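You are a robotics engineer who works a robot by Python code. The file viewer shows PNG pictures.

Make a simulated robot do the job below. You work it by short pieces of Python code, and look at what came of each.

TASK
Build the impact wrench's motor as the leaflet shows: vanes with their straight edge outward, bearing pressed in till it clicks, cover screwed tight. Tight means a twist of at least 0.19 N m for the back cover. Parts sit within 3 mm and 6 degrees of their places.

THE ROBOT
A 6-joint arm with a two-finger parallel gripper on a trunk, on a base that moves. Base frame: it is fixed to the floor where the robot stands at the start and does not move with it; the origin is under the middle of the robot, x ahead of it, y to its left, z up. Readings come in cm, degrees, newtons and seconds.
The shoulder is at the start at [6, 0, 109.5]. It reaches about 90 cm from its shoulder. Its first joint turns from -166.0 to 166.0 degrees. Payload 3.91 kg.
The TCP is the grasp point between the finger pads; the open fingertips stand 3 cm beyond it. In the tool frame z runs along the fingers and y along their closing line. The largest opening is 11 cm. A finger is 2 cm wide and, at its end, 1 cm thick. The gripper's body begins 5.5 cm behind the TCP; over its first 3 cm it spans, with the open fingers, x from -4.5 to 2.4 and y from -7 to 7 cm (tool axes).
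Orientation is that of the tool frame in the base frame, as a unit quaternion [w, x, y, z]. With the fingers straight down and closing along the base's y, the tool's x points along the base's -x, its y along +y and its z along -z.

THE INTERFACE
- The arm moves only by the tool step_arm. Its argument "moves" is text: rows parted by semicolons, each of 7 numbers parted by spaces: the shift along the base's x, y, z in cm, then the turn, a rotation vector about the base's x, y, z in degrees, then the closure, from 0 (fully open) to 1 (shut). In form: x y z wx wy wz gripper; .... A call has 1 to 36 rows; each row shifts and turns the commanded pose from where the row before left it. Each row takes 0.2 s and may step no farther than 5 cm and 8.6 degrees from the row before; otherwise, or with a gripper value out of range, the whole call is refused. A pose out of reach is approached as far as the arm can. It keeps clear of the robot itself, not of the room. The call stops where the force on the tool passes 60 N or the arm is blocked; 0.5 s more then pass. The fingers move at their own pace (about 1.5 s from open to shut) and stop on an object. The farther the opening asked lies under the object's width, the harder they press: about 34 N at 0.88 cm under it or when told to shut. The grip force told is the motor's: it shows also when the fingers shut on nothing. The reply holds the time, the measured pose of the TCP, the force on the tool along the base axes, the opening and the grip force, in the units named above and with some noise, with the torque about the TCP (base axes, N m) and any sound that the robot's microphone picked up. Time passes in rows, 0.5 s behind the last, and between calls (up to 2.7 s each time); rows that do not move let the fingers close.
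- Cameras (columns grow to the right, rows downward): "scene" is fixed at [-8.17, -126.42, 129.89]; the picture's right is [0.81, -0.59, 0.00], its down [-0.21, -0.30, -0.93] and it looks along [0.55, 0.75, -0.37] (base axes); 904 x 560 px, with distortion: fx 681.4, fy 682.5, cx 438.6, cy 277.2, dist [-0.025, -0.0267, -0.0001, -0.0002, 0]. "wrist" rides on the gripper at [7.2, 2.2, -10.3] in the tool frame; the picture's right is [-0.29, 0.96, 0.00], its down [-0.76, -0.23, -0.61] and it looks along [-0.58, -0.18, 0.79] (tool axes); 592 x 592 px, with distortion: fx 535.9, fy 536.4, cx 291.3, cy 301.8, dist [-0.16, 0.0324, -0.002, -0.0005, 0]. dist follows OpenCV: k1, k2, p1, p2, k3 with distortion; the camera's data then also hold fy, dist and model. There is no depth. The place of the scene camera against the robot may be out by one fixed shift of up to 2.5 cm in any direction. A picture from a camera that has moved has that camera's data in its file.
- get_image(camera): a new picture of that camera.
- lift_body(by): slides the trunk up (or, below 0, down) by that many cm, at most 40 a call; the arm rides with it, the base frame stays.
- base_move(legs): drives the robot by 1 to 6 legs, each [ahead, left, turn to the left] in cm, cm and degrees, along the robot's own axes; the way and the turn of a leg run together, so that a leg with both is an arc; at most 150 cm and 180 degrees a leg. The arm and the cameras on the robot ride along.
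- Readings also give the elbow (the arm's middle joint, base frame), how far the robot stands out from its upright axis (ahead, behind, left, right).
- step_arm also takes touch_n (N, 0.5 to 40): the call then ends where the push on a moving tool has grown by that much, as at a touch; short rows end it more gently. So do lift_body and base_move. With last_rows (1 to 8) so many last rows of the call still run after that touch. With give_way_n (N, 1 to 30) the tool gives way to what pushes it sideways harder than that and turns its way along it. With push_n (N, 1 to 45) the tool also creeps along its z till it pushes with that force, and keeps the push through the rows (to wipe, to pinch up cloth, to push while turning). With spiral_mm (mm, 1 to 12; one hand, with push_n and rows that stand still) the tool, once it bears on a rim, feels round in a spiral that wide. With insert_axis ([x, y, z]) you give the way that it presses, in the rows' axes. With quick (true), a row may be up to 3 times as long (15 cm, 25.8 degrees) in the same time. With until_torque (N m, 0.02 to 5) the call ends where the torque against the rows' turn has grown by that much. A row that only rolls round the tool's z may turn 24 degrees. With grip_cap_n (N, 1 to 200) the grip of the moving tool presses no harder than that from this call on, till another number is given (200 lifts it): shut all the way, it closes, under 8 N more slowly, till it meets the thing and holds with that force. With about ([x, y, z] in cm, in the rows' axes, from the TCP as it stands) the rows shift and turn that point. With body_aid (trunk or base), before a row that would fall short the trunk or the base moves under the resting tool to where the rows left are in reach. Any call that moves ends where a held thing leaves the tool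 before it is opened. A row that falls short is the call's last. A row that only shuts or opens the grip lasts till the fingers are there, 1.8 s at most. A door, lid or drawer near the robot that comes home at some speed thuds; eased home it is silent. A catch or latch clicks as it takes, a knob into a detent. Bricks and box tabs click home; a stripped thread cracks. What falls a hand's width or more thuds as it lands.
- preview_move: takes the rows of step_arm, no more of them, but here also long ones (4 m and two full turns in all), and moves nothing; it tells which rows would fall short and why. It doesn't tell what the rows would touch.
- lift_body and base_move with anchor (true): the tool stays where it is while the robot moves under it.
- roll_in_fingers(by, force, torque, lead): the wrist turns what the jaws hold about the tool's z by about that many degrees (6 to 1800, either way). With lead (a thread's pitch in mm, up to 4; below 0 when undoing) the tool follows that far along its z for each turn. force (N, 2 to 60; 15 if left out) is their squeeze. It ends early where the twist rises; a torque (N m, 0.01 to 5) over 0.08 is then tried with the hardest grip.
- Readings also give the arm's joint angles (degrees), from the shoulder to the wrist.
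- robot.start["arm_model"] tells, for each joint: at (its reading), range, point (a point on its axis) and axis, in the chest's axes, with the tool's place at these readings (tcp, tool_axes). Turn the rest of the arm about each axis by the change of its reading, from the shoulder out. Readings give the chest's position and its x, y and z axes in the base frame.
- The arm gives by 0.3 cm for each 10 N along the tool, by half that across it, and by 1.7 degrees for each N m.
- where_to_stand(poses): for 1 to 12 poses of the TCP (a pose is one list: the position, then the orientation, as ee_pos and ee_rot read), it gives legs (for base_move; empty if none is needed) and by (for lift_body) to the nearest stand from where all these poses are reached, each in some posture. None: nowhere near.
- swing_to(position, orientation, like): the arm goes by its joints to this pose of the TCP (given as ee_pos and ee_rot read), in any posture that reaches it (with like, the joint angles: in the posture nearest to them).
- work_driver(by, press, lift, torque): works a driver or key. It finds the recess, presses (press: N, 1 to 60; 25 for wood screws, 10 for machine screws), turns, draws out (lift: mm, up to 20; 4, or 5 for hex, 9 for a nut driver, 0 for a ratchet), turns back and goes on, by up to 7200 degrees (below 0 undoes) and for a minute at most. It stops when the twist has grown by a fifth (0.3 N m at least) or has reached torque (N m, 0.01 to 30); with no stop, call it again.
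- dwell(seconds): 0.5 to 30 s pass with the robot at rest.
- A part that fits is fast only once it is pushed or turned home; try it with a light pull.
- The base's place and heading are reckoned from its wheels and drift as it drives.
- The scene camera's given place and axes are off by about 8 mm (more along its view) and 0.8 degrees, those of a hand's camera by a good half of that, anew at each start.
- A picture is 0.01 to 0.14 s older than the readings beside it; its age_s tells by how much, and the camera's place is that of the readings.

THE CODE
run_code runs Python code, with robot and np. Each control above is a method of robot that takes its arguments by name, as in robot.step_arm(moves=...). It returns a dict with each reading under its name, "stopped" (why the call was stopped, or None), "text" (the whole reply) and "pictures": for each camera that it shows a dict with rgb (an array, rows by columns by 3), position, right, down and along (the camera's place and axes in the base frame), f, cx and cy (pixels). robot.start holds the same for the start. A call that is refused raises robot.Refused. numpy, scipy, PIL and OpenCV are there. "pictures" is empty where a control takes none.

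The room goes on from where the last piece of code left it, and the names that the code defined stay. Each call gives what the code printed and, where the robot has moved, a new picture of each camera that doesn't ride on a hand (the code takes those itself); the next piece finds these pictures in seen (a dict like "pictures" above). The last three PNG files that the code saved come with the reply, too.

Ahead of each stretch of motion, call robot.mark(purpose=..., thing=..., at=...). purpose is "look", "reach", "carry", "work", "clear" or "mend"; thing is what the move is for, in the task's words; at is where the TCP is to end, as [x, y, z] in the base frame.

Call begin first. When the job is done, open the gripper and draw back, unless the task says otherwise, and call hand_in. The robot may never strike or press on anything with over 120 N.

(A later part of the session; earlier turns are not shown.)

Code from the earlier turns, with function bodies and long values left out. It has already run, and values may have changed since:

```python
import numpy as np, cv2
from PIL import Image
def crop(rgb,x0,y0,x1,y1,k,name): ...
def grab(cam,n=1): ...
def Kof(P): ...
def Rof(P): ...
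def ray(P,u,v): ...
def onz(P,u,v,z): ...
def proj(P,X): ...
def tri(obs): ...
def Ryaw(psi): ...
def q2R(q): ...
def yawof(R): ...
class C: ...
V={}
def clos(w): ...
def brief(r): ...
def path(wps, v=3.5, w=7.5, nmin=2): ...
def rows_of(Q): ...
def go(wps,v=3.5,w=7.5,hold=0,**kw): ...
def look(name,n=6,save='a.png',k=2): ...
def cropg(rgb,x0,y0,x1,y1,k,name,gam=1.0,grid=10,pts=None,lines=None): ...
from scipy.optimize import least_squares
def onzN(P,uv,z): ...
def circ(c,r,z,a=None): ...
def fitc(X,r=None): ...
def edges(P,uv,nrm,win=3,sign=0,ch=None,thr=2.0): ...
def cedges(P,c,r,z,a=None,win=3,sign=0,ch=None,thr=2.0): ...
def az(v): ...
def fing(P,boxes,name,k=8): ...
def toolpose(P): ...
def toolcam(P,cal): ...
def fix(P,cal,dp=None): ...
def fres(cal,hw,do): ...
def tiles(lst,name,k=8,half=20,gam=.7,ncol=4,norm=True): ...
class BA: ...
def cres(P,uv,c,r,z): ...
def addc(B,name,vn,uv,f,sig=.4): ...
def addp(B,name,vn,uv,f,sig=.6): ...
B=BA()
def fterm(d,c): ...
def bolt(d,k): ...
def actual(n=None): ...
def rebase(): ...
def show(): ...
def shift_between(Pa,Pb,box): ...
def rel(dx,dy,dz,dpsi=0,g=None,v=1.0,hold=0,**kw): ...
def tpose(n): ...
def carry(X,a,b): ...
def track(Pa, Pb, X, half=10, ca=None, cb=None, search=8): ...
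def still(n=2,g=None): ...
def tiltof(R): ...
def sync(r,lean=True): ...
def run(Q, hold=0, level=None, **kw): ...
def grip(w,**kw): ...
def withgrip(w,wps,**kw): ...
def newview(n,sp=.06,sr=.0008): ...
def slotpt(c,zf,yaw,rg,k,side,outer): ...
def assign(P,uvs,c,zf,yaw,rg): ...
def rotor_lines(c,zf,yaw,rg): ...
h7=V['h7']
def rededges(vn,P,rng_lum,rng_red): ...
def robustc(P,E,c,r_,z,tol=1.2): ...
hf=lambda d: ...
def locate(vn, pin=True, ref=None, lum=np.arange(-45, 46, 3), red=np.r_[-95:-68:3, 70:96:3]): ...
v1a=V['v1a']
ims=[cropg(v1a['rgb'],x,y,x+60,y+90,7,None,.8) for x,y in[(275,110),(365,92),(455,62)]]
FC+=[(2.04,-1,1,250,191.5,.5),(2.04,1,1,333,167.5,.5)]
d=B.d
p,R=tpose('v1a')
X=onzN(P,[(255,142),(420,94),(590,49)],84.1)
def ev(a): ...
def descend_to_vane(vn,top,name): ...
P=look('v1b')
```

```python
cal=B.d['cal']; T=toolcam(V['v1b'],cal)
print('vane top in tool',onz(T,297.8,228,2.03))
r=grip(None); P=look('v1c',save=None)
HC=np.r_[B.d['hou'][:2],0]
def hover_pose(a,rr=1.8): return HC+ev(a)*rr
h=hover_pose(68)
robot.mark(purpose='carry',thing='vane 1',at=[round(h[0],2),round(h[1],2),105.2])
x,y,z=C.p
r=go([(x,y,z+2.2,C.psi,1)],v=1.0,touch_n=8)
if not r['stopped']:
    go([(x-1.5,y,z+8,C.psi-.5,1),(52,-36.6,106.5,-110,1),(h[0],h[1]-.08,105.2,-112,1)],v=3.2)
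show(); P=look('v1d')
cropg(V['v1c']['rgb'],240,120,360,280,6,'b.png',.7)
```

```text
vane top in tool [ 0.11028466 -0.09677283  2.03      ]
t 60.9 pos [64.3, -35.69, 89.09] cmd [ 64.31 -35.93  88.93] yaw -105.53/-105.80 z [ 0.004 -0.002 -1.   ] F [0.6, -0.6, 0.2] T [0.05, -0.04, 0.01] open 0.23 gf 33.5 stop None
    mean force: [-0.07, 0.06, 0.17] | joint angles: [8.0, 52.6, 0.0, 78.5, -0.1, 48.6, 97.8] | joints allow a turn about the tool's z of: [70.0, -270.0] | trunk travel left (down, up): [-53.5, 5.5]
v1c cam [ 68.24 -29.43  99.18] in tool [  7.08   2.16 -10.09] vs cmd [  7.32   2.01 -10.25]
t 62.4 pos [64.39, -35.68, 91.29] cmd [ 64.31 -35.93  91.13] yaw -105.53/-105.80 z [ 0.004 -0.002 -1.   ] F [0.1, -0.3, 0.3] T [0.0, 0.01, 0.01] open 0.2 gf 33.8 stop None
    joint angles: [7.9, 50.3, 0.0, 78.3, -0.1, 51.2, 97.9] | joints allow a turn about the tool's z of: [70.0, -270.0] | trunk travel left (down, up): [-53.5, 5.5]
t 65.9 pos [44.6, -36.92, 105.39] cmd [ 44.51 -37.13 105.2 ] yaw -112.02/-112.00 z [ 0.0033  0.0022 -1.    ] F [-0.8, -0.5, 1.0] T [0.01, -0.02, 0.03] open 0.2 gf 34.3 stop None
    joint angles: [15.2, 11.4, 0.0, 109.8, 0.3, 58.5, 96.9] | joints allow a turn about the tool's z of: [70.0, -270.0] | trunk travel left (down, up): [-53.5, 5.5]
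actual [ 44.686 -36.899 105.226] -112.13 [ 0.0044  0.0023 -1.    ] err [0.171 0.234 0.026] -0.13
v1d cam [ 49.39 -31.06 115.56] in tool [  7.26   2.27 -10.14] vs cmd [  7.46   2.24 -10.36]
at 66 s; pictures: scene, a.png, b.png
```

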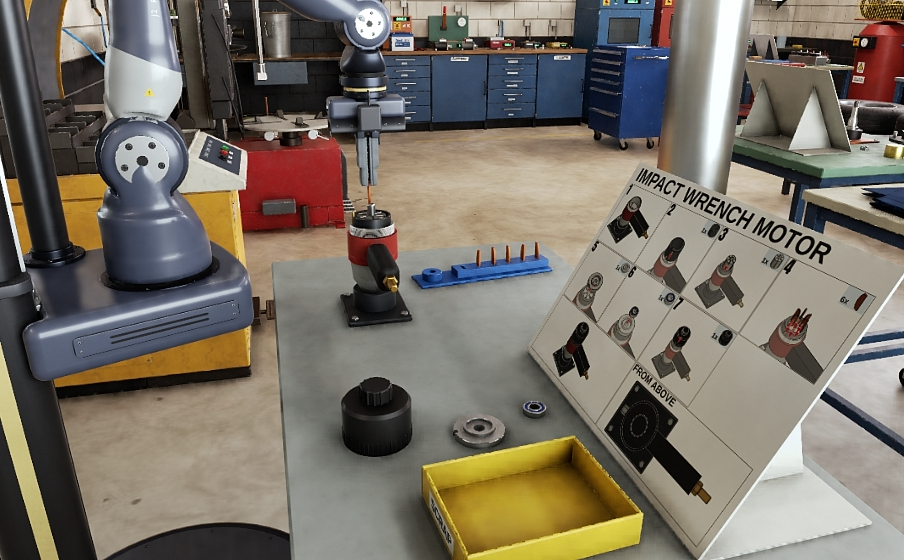

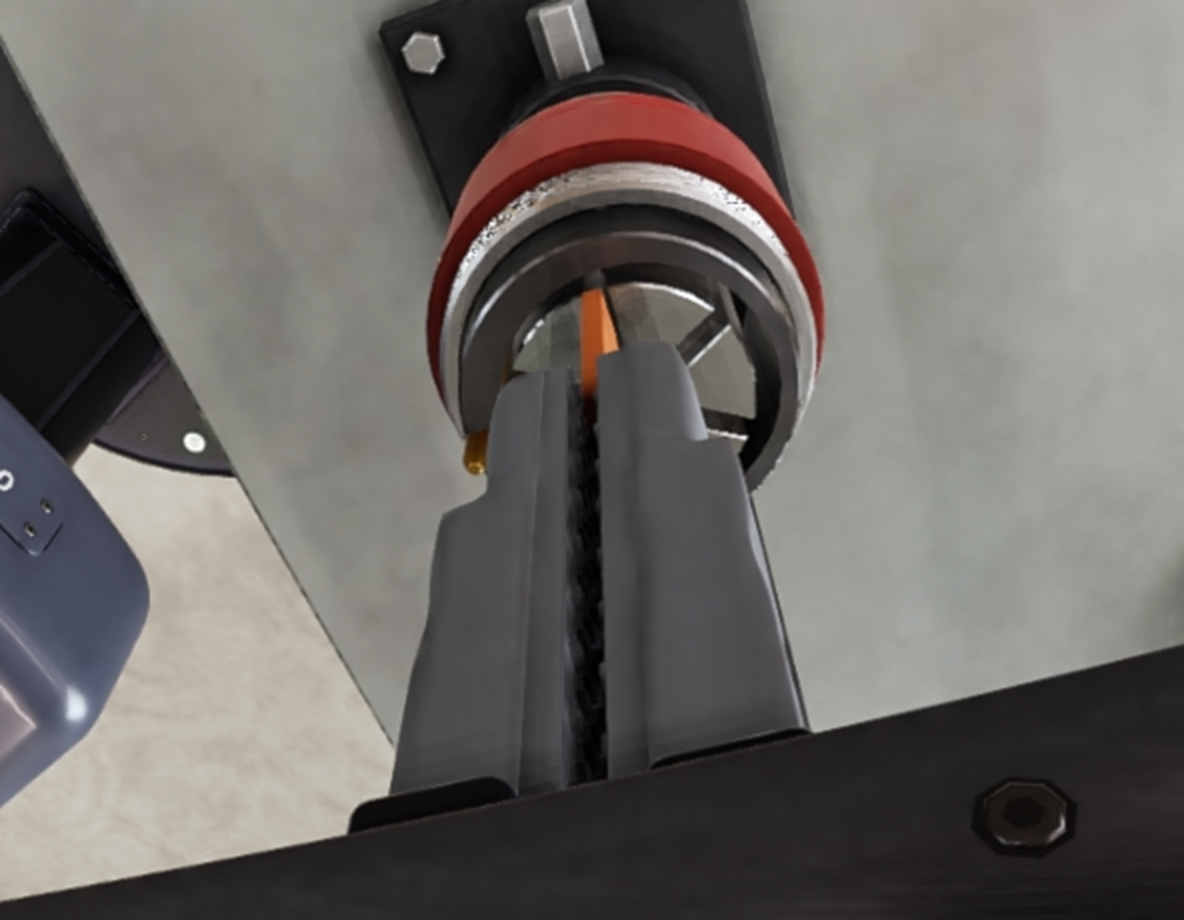

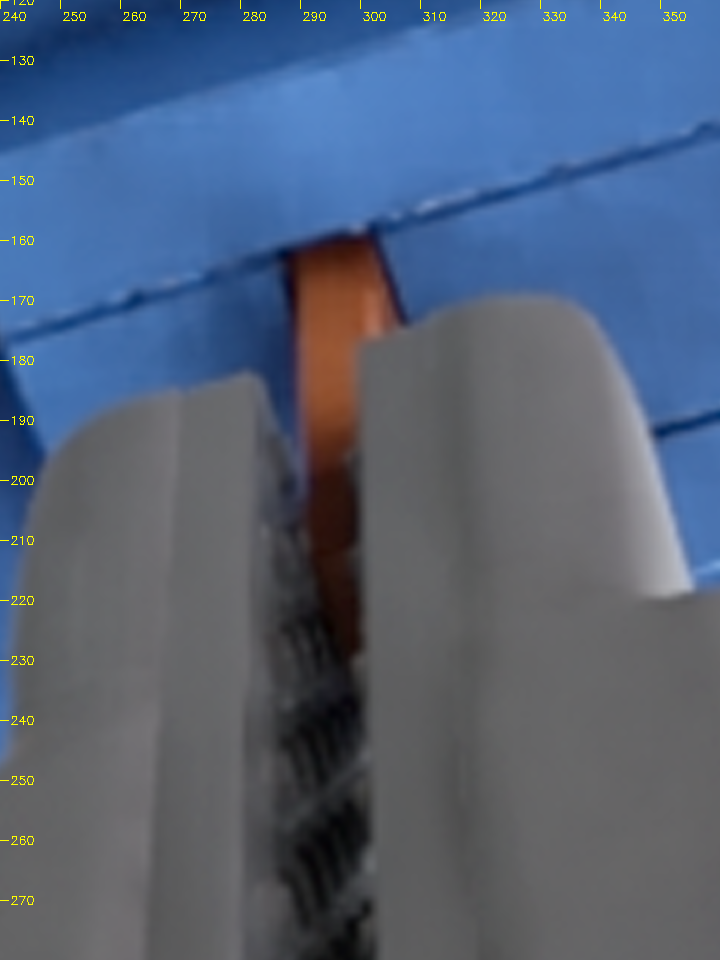

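```python
v1d=V['v1d']; E=locate('v1d')
addp(B,'pin','v1d',(237.5,232),lambda d:d['pin'],.8); addp(B,'bD','v1d',(211,26.5),lambda d:bolt(d,1),.8)
B.solve(['d_v1d','hou','cal'],False); d=B.d; P=B.c['v1d']; p,R=tpose('v1d'); print('tcp',p,R[:,2],yawof(R))
ZF=97.83
a=cropg(P['rgb'],245,115,395,245,7,None,.7)
b=cropg(P['rgb'],245,115,395,245,7,None,.7,lines=[proj(P,l) for l in rotor_lines(d['hou'],ZF,8.0,d['rg'])])
Image.fromarray(a).save('a.png');Image.fromarray(b).save('b.png')
cropg(P['rgb'],275,125,325,190,14,'c.png',.7,5)
```

```text
d_v1d [-1.042e-01 -7.000e-03  3.040e-02 -0.000e+00  1.000e-04 -0.000e+00] +- [0.0396 0.0256 0.0471 0.0008 0.0008 0.0008]
hou [ 43.8588 -38.7299  96.4285   3.0353] +- [0.026  0.0231 0.062  0.0089]
cal [-0.8191 -0.5397  0.7765 -0.0018  0.0017 -0.0089] +- [0.0253 0.0158 0.0336 0.0013 0.001  0.0008]
tcp [ 44.58189125 -36.90632235 105.25650923] [ 0.00429118  0.00222334 -0.99998832] -112.13490082040886
at 66 s; pictures: a.png, b.png, c.png
```

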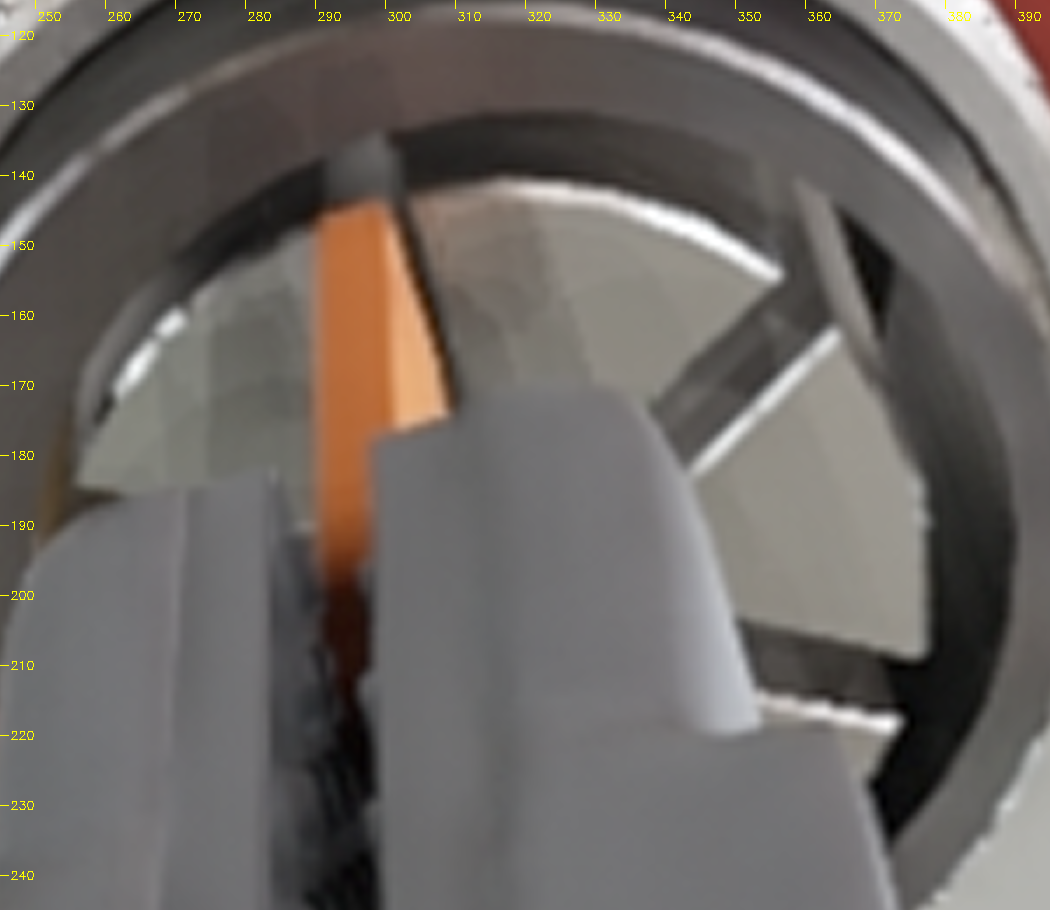

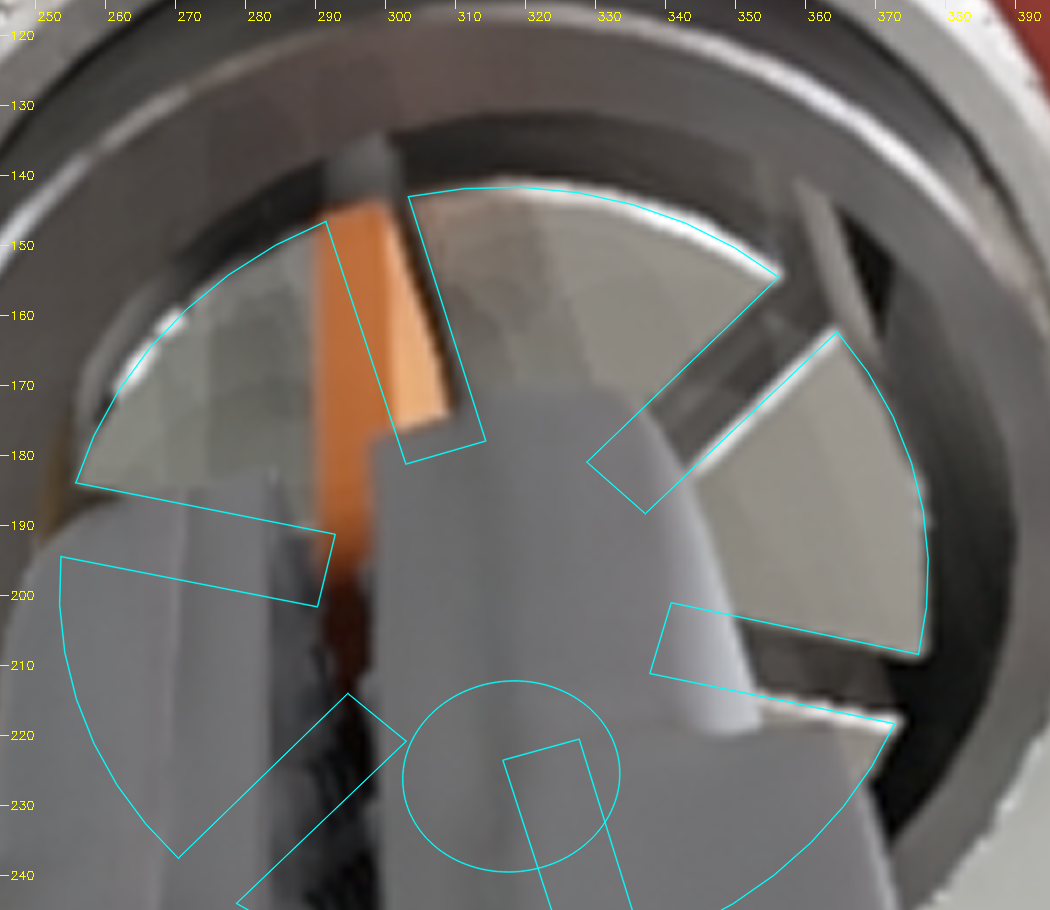

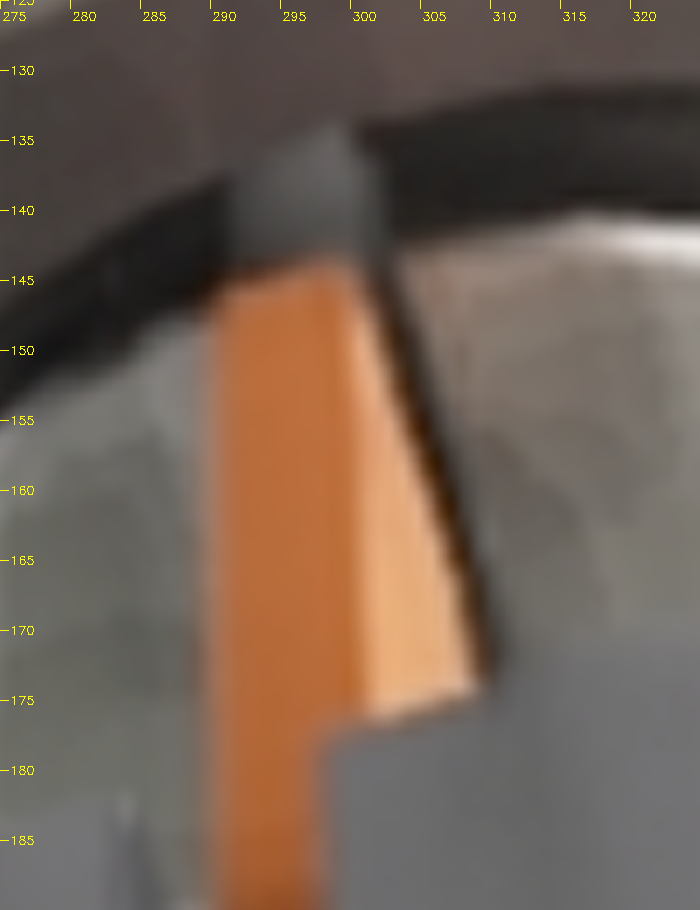

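```python
cal=B.d['cal']; T=toolcam(v1d,cal)
for z in (6.2,6.3,6.4,6.5): print(z,onzN(T,[(290,145.8),(299.8,142.8)],z).round(3).tolist())
def tipoff(vn,uv,zt,a,c=None,zf=None):
    T=toolcam(V[vn],B.d['cal']); t=onzN(T,uv,zt).mean(0); p,R=tpose(vn); X=p+R@t; c=B.d['hou'][:2] if c is None else c
    dv=X[:2]-c; e=ev(a)[:2]; print('tip tool',t.round(3),'world',X.round(3),'radial %.3f tangential %.3f'%(dv@e,dv@[-e[1],e[0]]),'yaw diff %.2f'%((yawof(R)+180-a+180)%360-180)); return dv@e,dv@[-e[1],e[0]],X
def fitrotor(vn,uvs,yaw0,zf=ZF):
    P=B.c[vn]; c0=B.d['hou'][:2]; rg=B.d['rg']; ks=assign(P,uvs,c0,zf,yaw0,rg)
    o=least_squares(lambda x:np.r_[((proj(P,[slotpt(x[:2],zf,x[2],rg,*k) for k in ks])-np.array(uvs))/.6).ravel(),(x[:2]-c0)/.05],[*c0,yaw0]); print('rotor',o.x.round(3),'rms',np.sqrt(np.mean(o.fun**2)).round(2)); return o.x
rx=fitrotor('v1d',[(303,142.7),(356.7,154.3),(365,162),(377.3,209),(374,218),(255.5,184)],8)
tipoff('v1d',[(290,145.8),(299.8,142.8)],6.35,rx[2]+60,rx[:2])
```

```text
6.2 [[0.66, -0.115, 6.2], [0.663, 0.198, 6.2]]
6.3 [[0.623, -0.126, 6.3], [0.626, 0.189, 6.3]]
6.4 [[0.587, -0.137, 6.4], [0.59, 0.18, 6.4]]
6.5 [[0.55, -0.149, 6.5], [0.553, 0.171, 6.5]]
rotor [ 43.874 -38.741   8.292] rms 0.71
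tip tool [0.607 0.026 6.35 ] world [ 44.862 -36.34   98.909] radial 2.596 tangential -0.030 yaw diff -0.43
at 66 s; pictures: none, as the robot has not moved
```

```python
a=68.3; dl=ev(a)*(-.40)+ev(a+90)*.02
robot.mark(purpose='carry',thing='vane 1',at=[44.45,-37.3,101.6])
rel(dl[0],dl[1],-.7,.3,v=.6); show(); P=look('v1e',save=None)
E=locate('v1e'); B.solve([],False); P=B.c['v1e']; print(tpose('v1e')[0])
b=cropg(P['rgb'],245,110,395,240,7,'a.png',.7,lines=[proj(P,l) for l in rotor_lines(rx,ZF,rx[2],B.d['rg'])])
tipoff('v1e',[(290,145.8),(299.8,142.8)],6.4,rx[2]+60,rx[:2])
```

```text
t 66.8 pos [44.42, -37.35, 104.62] cmd [ 44.35 -37.5  104.5 ] yaw -111.60/-111.70 z [ 0.005   0.0034 -1.    ] F [0.2, 0.5, -1.0] T [-0.02, 0.01, 0.01] open 0.2 gf 34.0 stop None
    joint angles: [16.0, 12.0, 0.0, 110.7, 0.3, 57.1, 95.6] | joints allow a turn about the tool's z of: [70.0, -260.0] | trunk travel left (down, up): [-53.5, 5.5]
actual [ 44.373 -37.393 104.41 ] -111.65 [ 3.1e-03  9.0e-04 -1.0e+00] err [ 0.024  0.104 -0.09 ] 0.05
v1e cam [ 49.04 -31.5  114.73] in tool [  7.19   2.18 -10.07] vs cmd [  7.31   2.14 -10.23]
[ 44.34553992 -37.30849387 104.47581008]
tip tool [0.588 0.021 6.4  ] world [ 44.601 -36.764  98.077] radial 2.106 tangential 0.056 yaw diff 0.05
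at 67 s; pictures: scene, a.png
```

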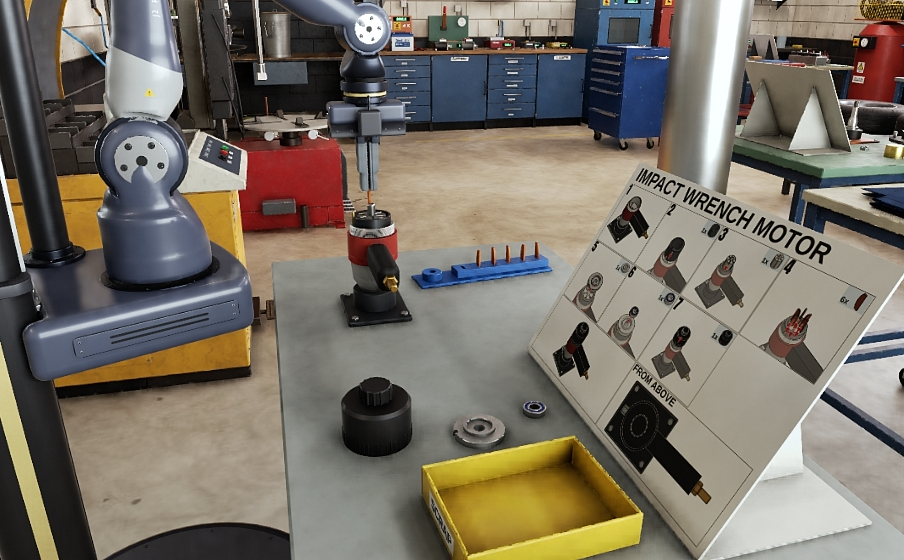

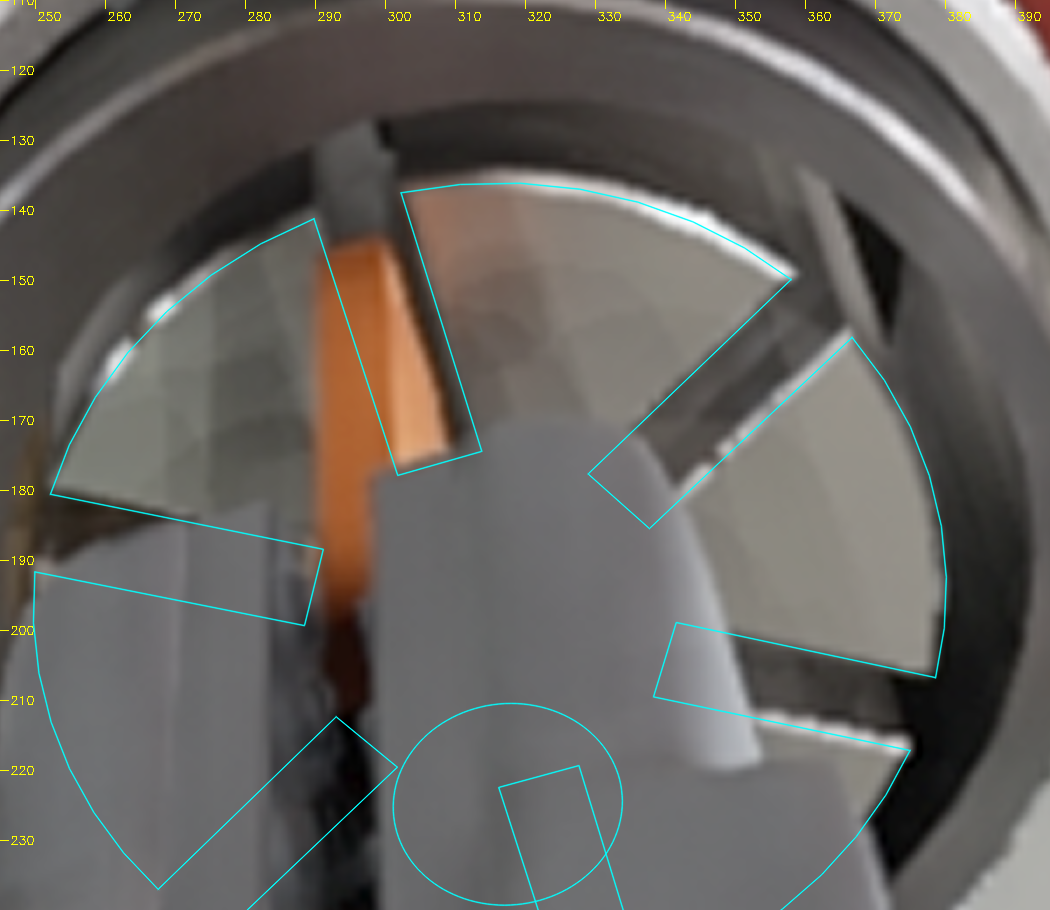

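```python
def insert(a,dt,dr1,dr2,dz,touch=3.5):
    x0=C.p.copy(); ps=C.psi; e=ev(a); t=ev(a+90)
    pts=[x0,x0+t*dt+e*dr1+[0,0,-.03]]
    zs=[.15,.3,.45,.6,.8,1.05]; z=1.05
    while z<dz-.45: z+=.35; zs.append(z)
    zs+= [dz-.12,dz]
    for z in zs: pts.append(x0+t*dt+e*(dr1+(dr2-dr1)*np.clip((z-.45)/1.0,0,1))+[0,0,-z])
    return run(np.array([[*p,ps,1] for p in pts]),touch_n=touch)
r=insert(68.3,-.08,.08,.17,3.1); show(); P=look('v1f')
```

```text
t 69.9 pos [44.48, -37.27, 101.35] cmd [ 44.49 -37.37 101.4 ] yaw -111.60/-111.70 z [ 0.005   0.0034 -1.    ] F [0.3, -0.8, 0.0] T [0.02, 0.01, 0.04] open 0.2 gf 34.1 stop None
    joint angles: [15.8, 15.9, 0.0, 112.9, 0.3, 51.1, 95.8] | joints allow a turn about the tool's z of: [70.0, -260.0] | trunk travel left (down, up): [-53.5, 5.5]
actual [ 44.293 -37.29  101.463] -111.65 [ 0.0031  0.0022 -1.    ] err [-0.193  0.079  0.063] 0.05
v1f cam [ 48.96 -31.41 111.79] in tool [  7.15   2.04 -10.4 ] vs cmd [  7.19   1.95 -10.39]
at 70 s; pictures: scene, a.png
```

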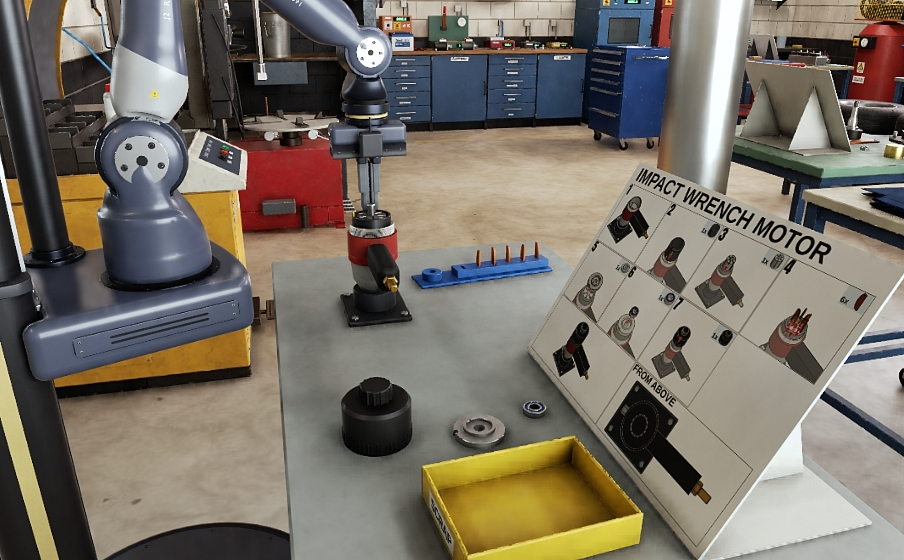

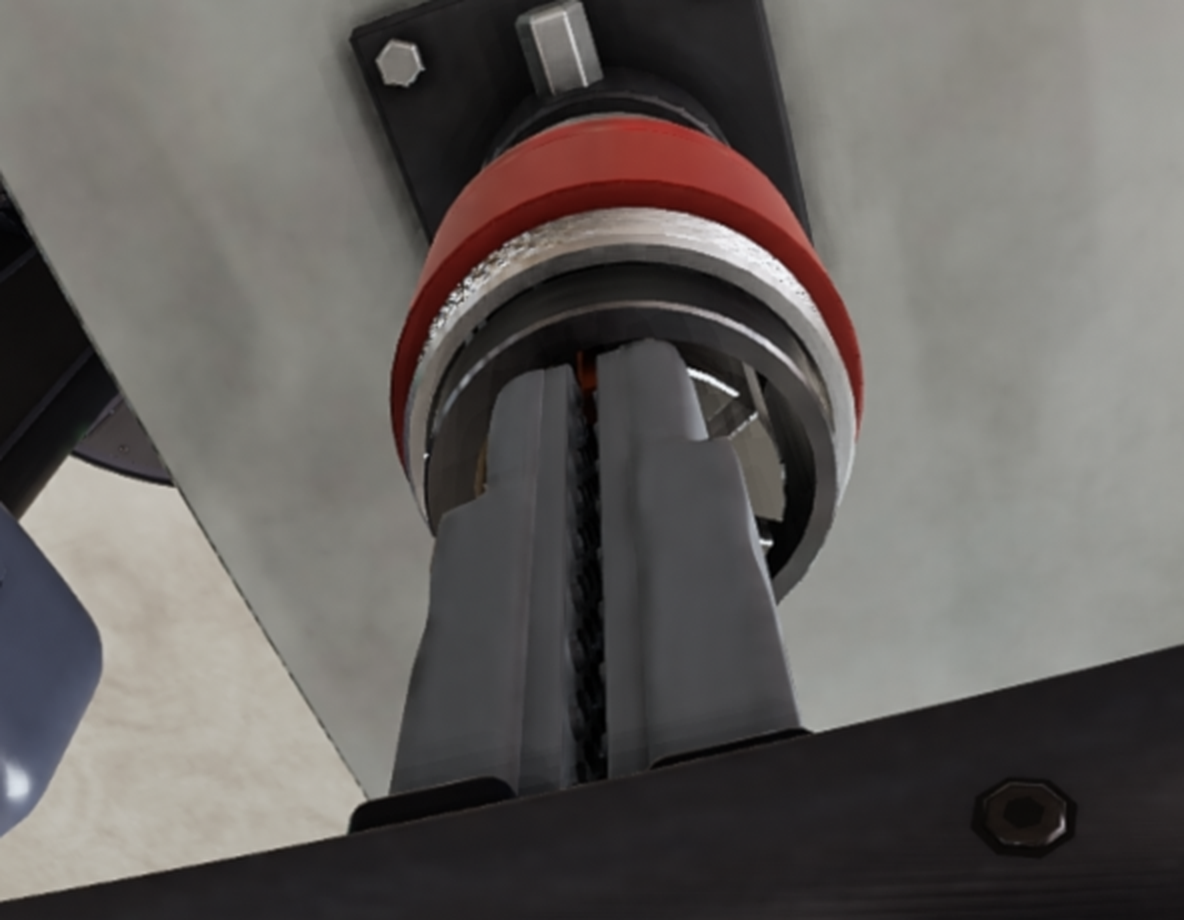

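```python
def release_vane(name,vn,w=1.1):
    x,y,z=C.p; robot.mark(purpose='clear',thing=name,at=[round(x,2),round(y,2),105])
    Q=withgrip(w,[(x,y,105,C.psi,clos(w))],v=2.0); Q[-2:,4]=clos(2.0); r=run(Q); return look(vn)
P=release_vane('vane 1','v1g')
```

```text
t 71.5 pos [44.54, -37.13, 105.07] cmd [ 44.49 -37.37 105.  ] yaw -111.60/-111.70 z [ 0.005   0.0034 -1.    ] F [-0.4, 0.6, 1.3] T [0.0, 0.01, 0.03] open 2.02 gf 0.0 stop None
    joint angles: [15.7, 11.6, 0.0, 110.0, 0.2, 58.2, 95.9] | joints allow a turn about the tool's z of: [70.0, -260.0] | trunk travel left (down, up): [-53.5, 5.5]
v1g cam [ 49.22 -31.32 115.32] in tool [  7.18   2.25 -10.21] vs cmd [  7.37   2.16 -10.32]
at 72 s; pictures: scene, a.png
```

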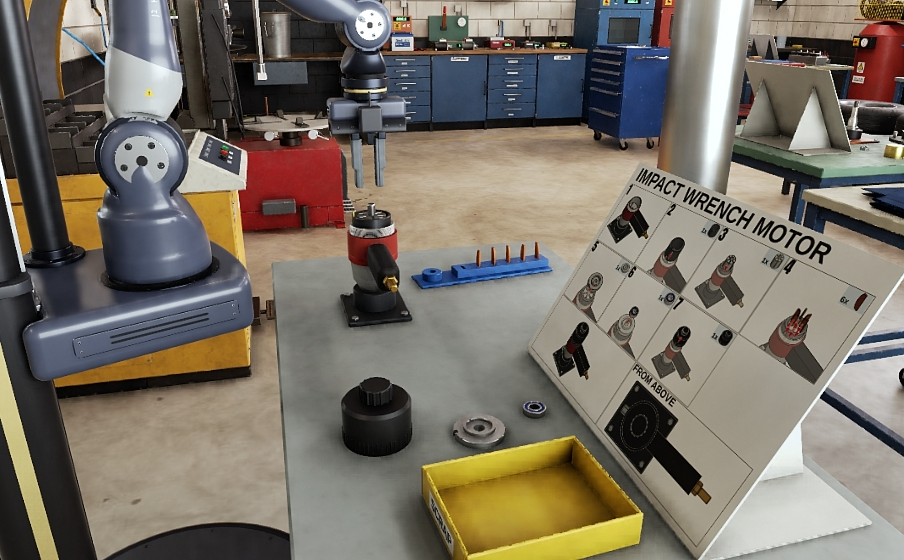

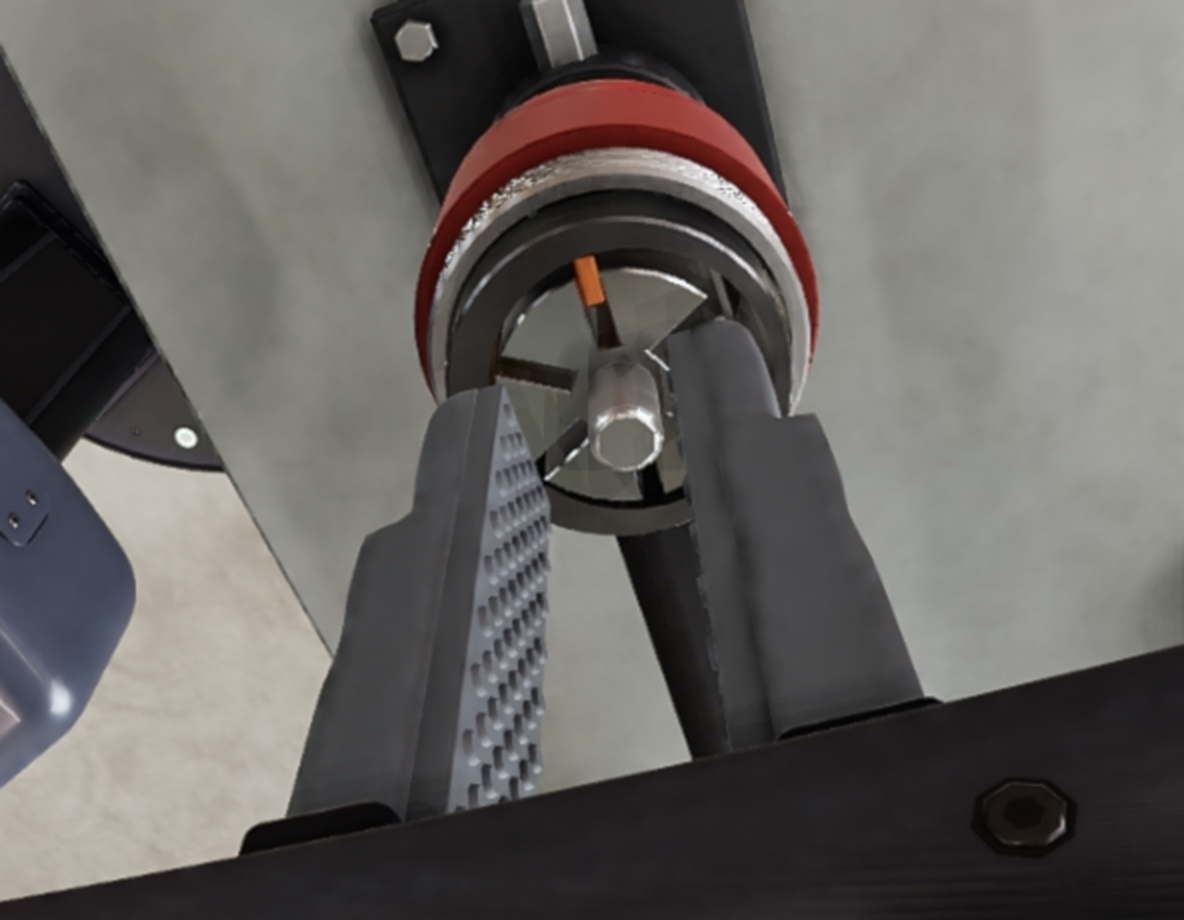

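```python
E=locate('v1g'); addp(B,'bD','v1g',(207.7,20.5),lambda d:bolt(d,1),.8); B.solve([],False); P=B.c['v1g']; print(tpose('v1g')[0])
cropg(P['rgb'],235,110,375,260,7,'a.png',.7)
cropg(P['rgb'],235,110,375,260,7,'b.png',.7,lines=[proj(P,l) for l in rotor_lines(rx,ZF,rx[2],B.d['rg'])])
def orange(P,box=None,thr=60):
    a=P['rgb'].astype(float); m=(a[...,0]-a[...,2]>thr)&(a[...,1]>.33*a[...,0])&(a[...,1]<.68*a[...,0])&(a[...,1]-a[...,2]>18)
    return m
X=onzN(P,[(286,130.3),(296.5,127.7),(303,150.5),(292.7,153.3)],ZF); print([(round((x[:2]-rx[:2])@ev(68.3)[:2],2),round((x[:2]-rx[:2])@ev(158.3)[:2],2)) for x in X])
```

```text
[ 44.52380717 -37.23148064 105.03528899]
[(np.float64(2.48), np.float64(0.11)), (np.float64(2.47), np.float64(-0.23)), (np.float64(1.67), np.float64(-0.21)), (np.float64(1.68), np.float64(0.14))]
at 72 s; pictures: a.png, b.png
```

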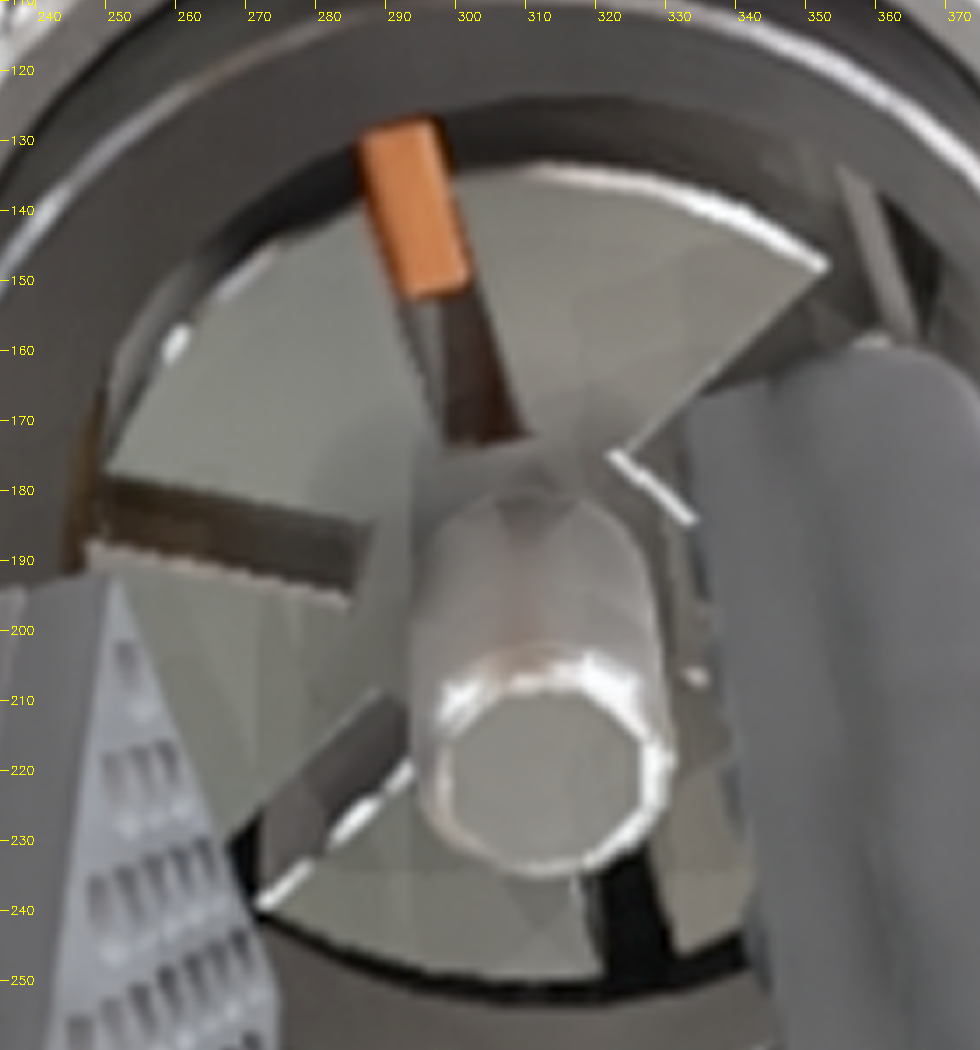

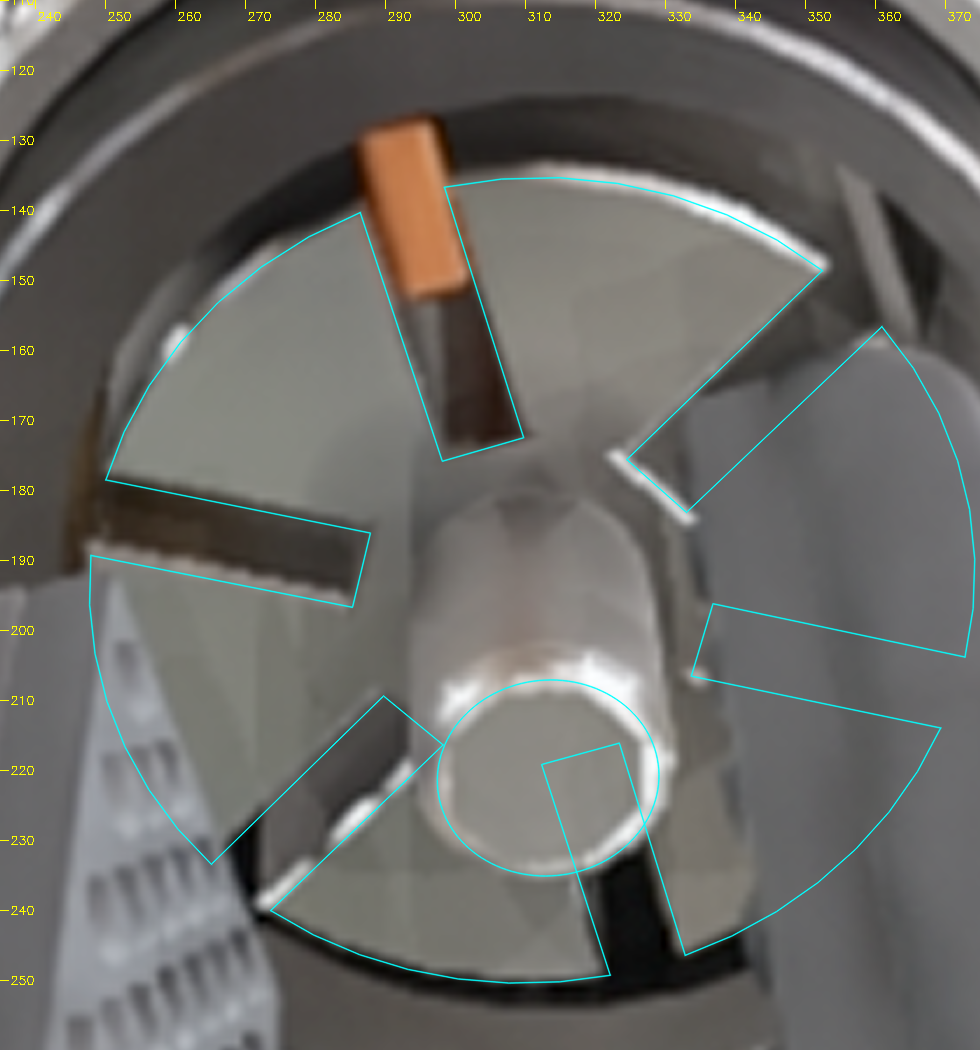

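```python
OFFR=np.array([-.07,.12,0])   # actual minus commanded near the rack
def goto_vane(top,psi,name,vn,depth=.75,via=None):
    top=np.array(top,float); tgt=top-.05*ev(psi+180); tgt[2]=86.9-depth+3; c=tgt-OFFR
    robot.mark(purpose='reach',thing=name,at=[round(float(t),2) for t in tgt])
    g=clos(2.0); p0=C.p.copy(); ps0=C.psi
    f=lambda t,z,tp:(*(p0[:2]+(c[:2]-p0[:2])*t),z,ps0+(psi-ps0)*tp,g)
    r=go([f(.45,103.5,.45),f(.92,96,.92),f(1,91.0,1)],v=3.5)
    r=go([(*c,psi,g)],v=.6,touch_n=4)
    return look(vn)
def vanetop(vn,zt=2.28):
    # orange top face nearest to where it should be between the fingers
    P=V[vn]; T=toolcam(P,B.d['cal']); return T
P=goto_vane(B.d['vt3'],-105.6,'vane 2','v2a')
cropg(P['rgb'],260,150,340,260,9,'b.png',.8,5)
```

```text
t 74.9 pos [69.96, -37.36, 91.05] cmd [ 70.03 -37.48  91.  ] yaw -105.69/-105.60 z [ 4.4e-03  8.0e-04 -1.0e+00] F [0.0, 1.6, -0.1] T [-0.01, 0.0, 0.02] open 2.02 gf 0.1 stop None
    joint angles: [8.9, 57.4, 0.0, 63.7, 0.3, 58.6, 96.7] | joints allow a turn about the tool's z of: [70.0, -270.0] | trunk travel left (down, up): [-53.5, 5.5]
t 76.2 pos [70.06, -37.3, 89.17] cmd [ 70.03 -37.48  89.15] yaw -105.69/-105.60 z [ 4.4e-03  8.0e-04 -1.0e+00] F [0.2, 0.3, 0.1] T [0.03, 0.0, -0.01] open 2.02 gf 0.0 stop None
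    joint angles: [8.8, 59.3, 0.0, 63.7, 0.3, 56.7, 96.8] | joints allow a turn about the tool's z of: [70.0, -270.0] | trunk travel left (down, up): [-53.5, 5.5]
v2a cam [ 73.84 -30.98  99.52] in tool [  7.13   1.97 -10.33] vs cmd [  7.28   1.92 -10.37]
at 76 s; pictures: scene, a.png, b.png
```

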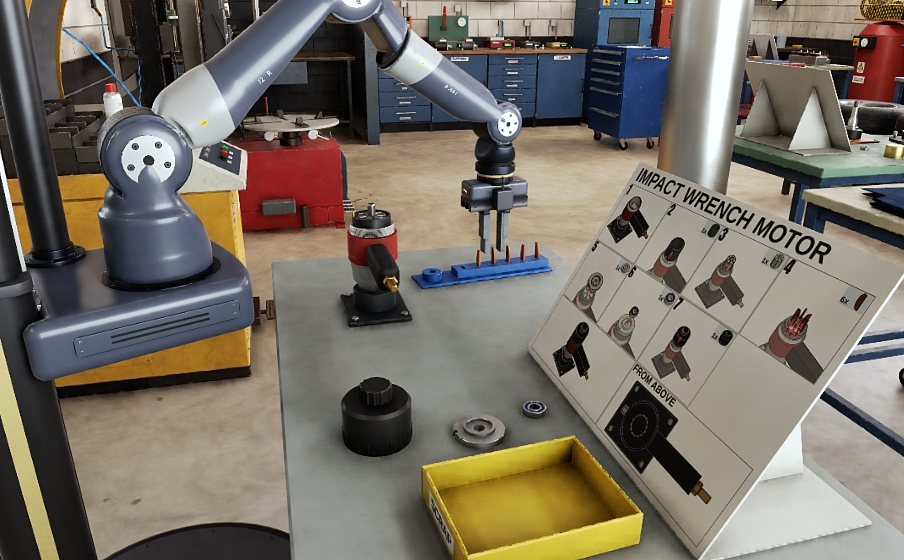

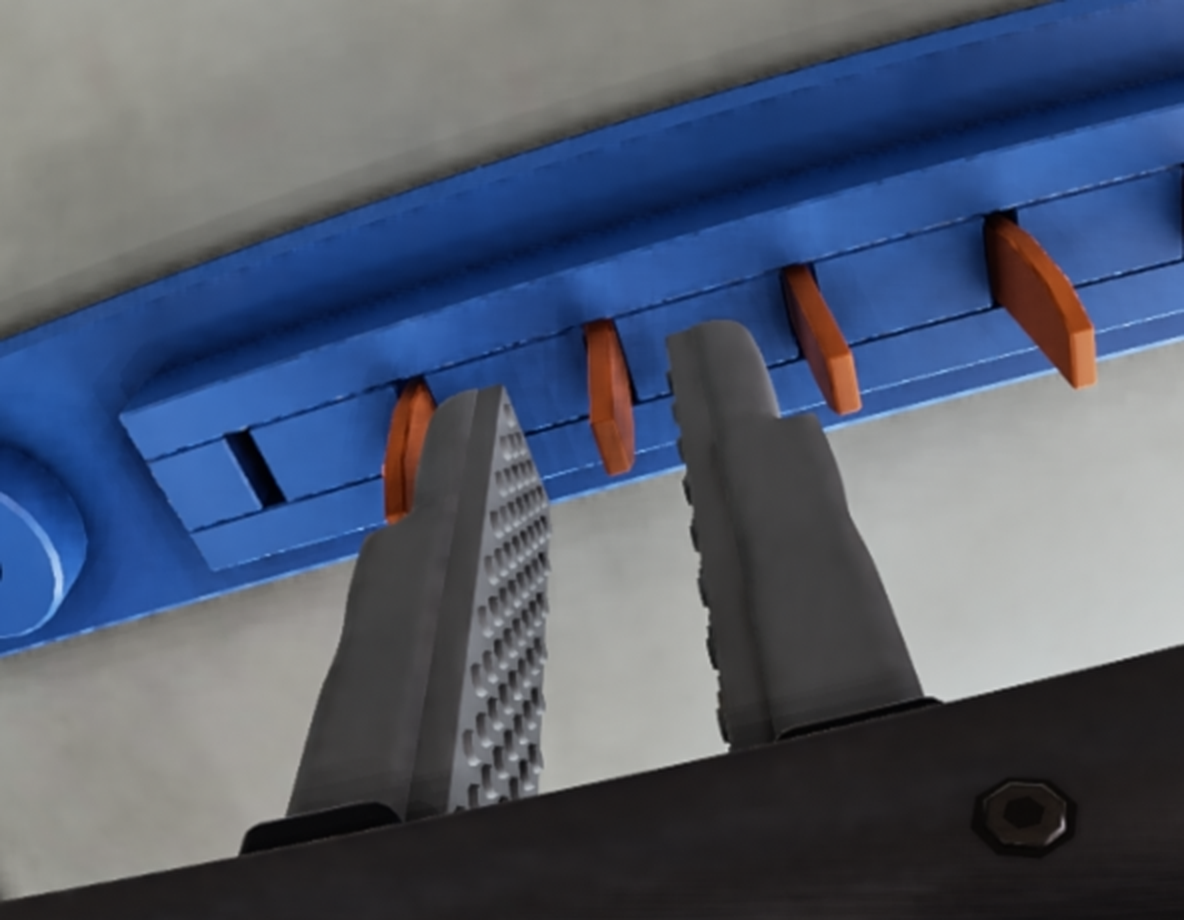

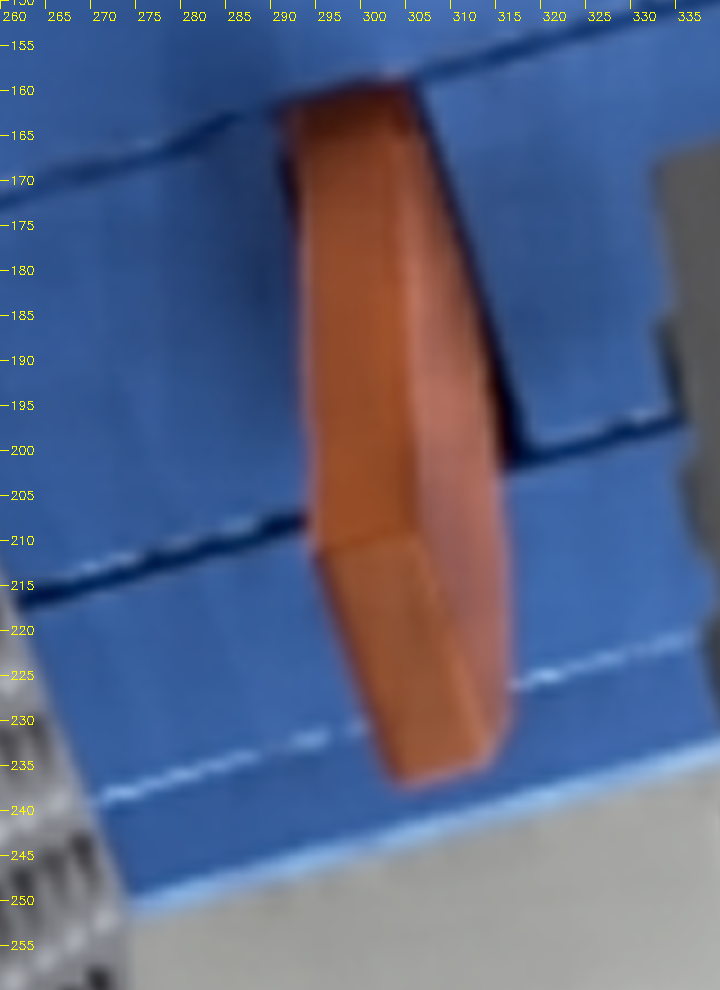

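```python
OFFH=np.array([.04,.17,0])
def top_in_tool(vn,uv,zt=2.28): 
    t=onz(toolcam(V[vn],B.d['cal']),*uv,zt); print('vane top in tool',t.round(3)); return t
def carry_vane(name,vn,a,psi,xs,rr=2.15,ztip=6.65,turn=(.12,.75)):
    # xs: straight edge's tool x
    r=grip(None)
    if not(.12<r['opening']<.4): print('BAD GRIP'); return None
    h=np.r_[rx[:2],0]+ev(a)*(rr-xs); h[2]=ZF+.75+ztip; c=h-OFFH
    robot.mark(purpose='carry',thing=name,at=[round(float(t),2) for t in h])
    x,y,z=C.p; ps0=C.psi; p0=C.p.copy()
    r=go([(x,y,z+2.2,ps0,1)],v=1.0,touch_n=8)
    if r['stopped']: return None
    f=lambda t,z,tp:(*(p0[:2]+(c[:2]-p0[:2])*t),z,ps0+(psi-ps0)*tp,1)
    go([f(.08,z+8,turn[0]),f(.7,107.6,turn[1]),f(1,107.0,1),f(1,c[2],1)],v=3.2)
    P=look(vn); return P
t=top_in_tool('v2a',(304.6,223.2))
P=carry_vane('vane 2','v2b',rx[2],rx[2]-180,t[0]+.42)
def vaneview(vn,name='b.png',box=(245,100,395,240)):
    E=locate(vn); B.solve([],False); P=B.c[vn]; p,R=tpose(vn); print(len(E),'tcp',p.round(3),'off',(p-V[vn]['cmd'][0]).round(3),R[:,2].round(4),round(yawof(R),2))
    cropg(P['rgb'],*box,7,name,.7)
    cropg(P['rgb'],*box,7,'c.png',.7,lines=[proj(P,l) for l in rotor_lines(rx,ZF,rx[2],B.d['rg'])],pts=E)
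vaneview('v2b')
```

```text
vane top in tool [0.055 0.069 2.28 ]
t 77.0 pos [70.02, -37.31, 89.18] cmd [ 70.03 -37.48  89.15] yaw -105.69/-105.60 z [ 4.4e-03  8.0e-04 -1.0e+00] F [0.2, -0.2, 0.3] T [0.0, 0.01, -0.01] open 0.2 gf 34.8 stop None
    mean force: [0.33, -0.19, -0.18] | joint angles: [8.8, 59.3, 0.0, 63.8, 0.2, 56.7, 96.8] | joints allow a turn about the tool's z of: [70.0, -270.0] | trunk travel left (down, up): [-53.5, 5.5]
t 78.4 pos [70.0, -37.25, 91.52] cmd [ 70.03 -37.48  91.35] yaw -105.69/-105.60 z [ 4.4e-03  8.0e-04 -1.0e+00] F [0.5, 0.7, 0.3] T [-0.03, 0.01, 0.01] open 0.2 gf 34.3 stop None
    joint angles: [8.9, 57.1, 0.0, 63.6, 0.2, 59.0, 96.8] | joints allow a turn about the tool's z of: [70.0, -270.0] | trunk travel left (down, up): [-53.5, 5.5]
t 82.0 pos [45.49, -38.57, 105.26] cmd [ 45.49 -38.67 105.23] yaw -171.51/-171.71 z [ 0.0024 -0.0058 -1.    ] F [-0.5, -0.8, 0.6] T [0.02, -0.01, 0.01] open 0.2 gf 34.1 stop None
    joint angles: [17.3, 13.4, 0.0, 107.7, -0.3, 58.7, 154.4] | joints allow a turn about the tool's z of: [10.0, -320.0] | trunk travel left (down, up): [-53.5, 5.5]
v2b cam [ 52.91 -39.78 115.45] in tool [  7.18   2.35 -10.16] vs cmd [  7.18   2.17 -10.22]
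49 tcp [ 45.499 -38.634 105.113] off [ 0.007  0.036 -0.117] [ 0.0026 -0.005  -1.    ] -171.57
at 82 s; pictures: scene, a.png, b.png, c.png
```

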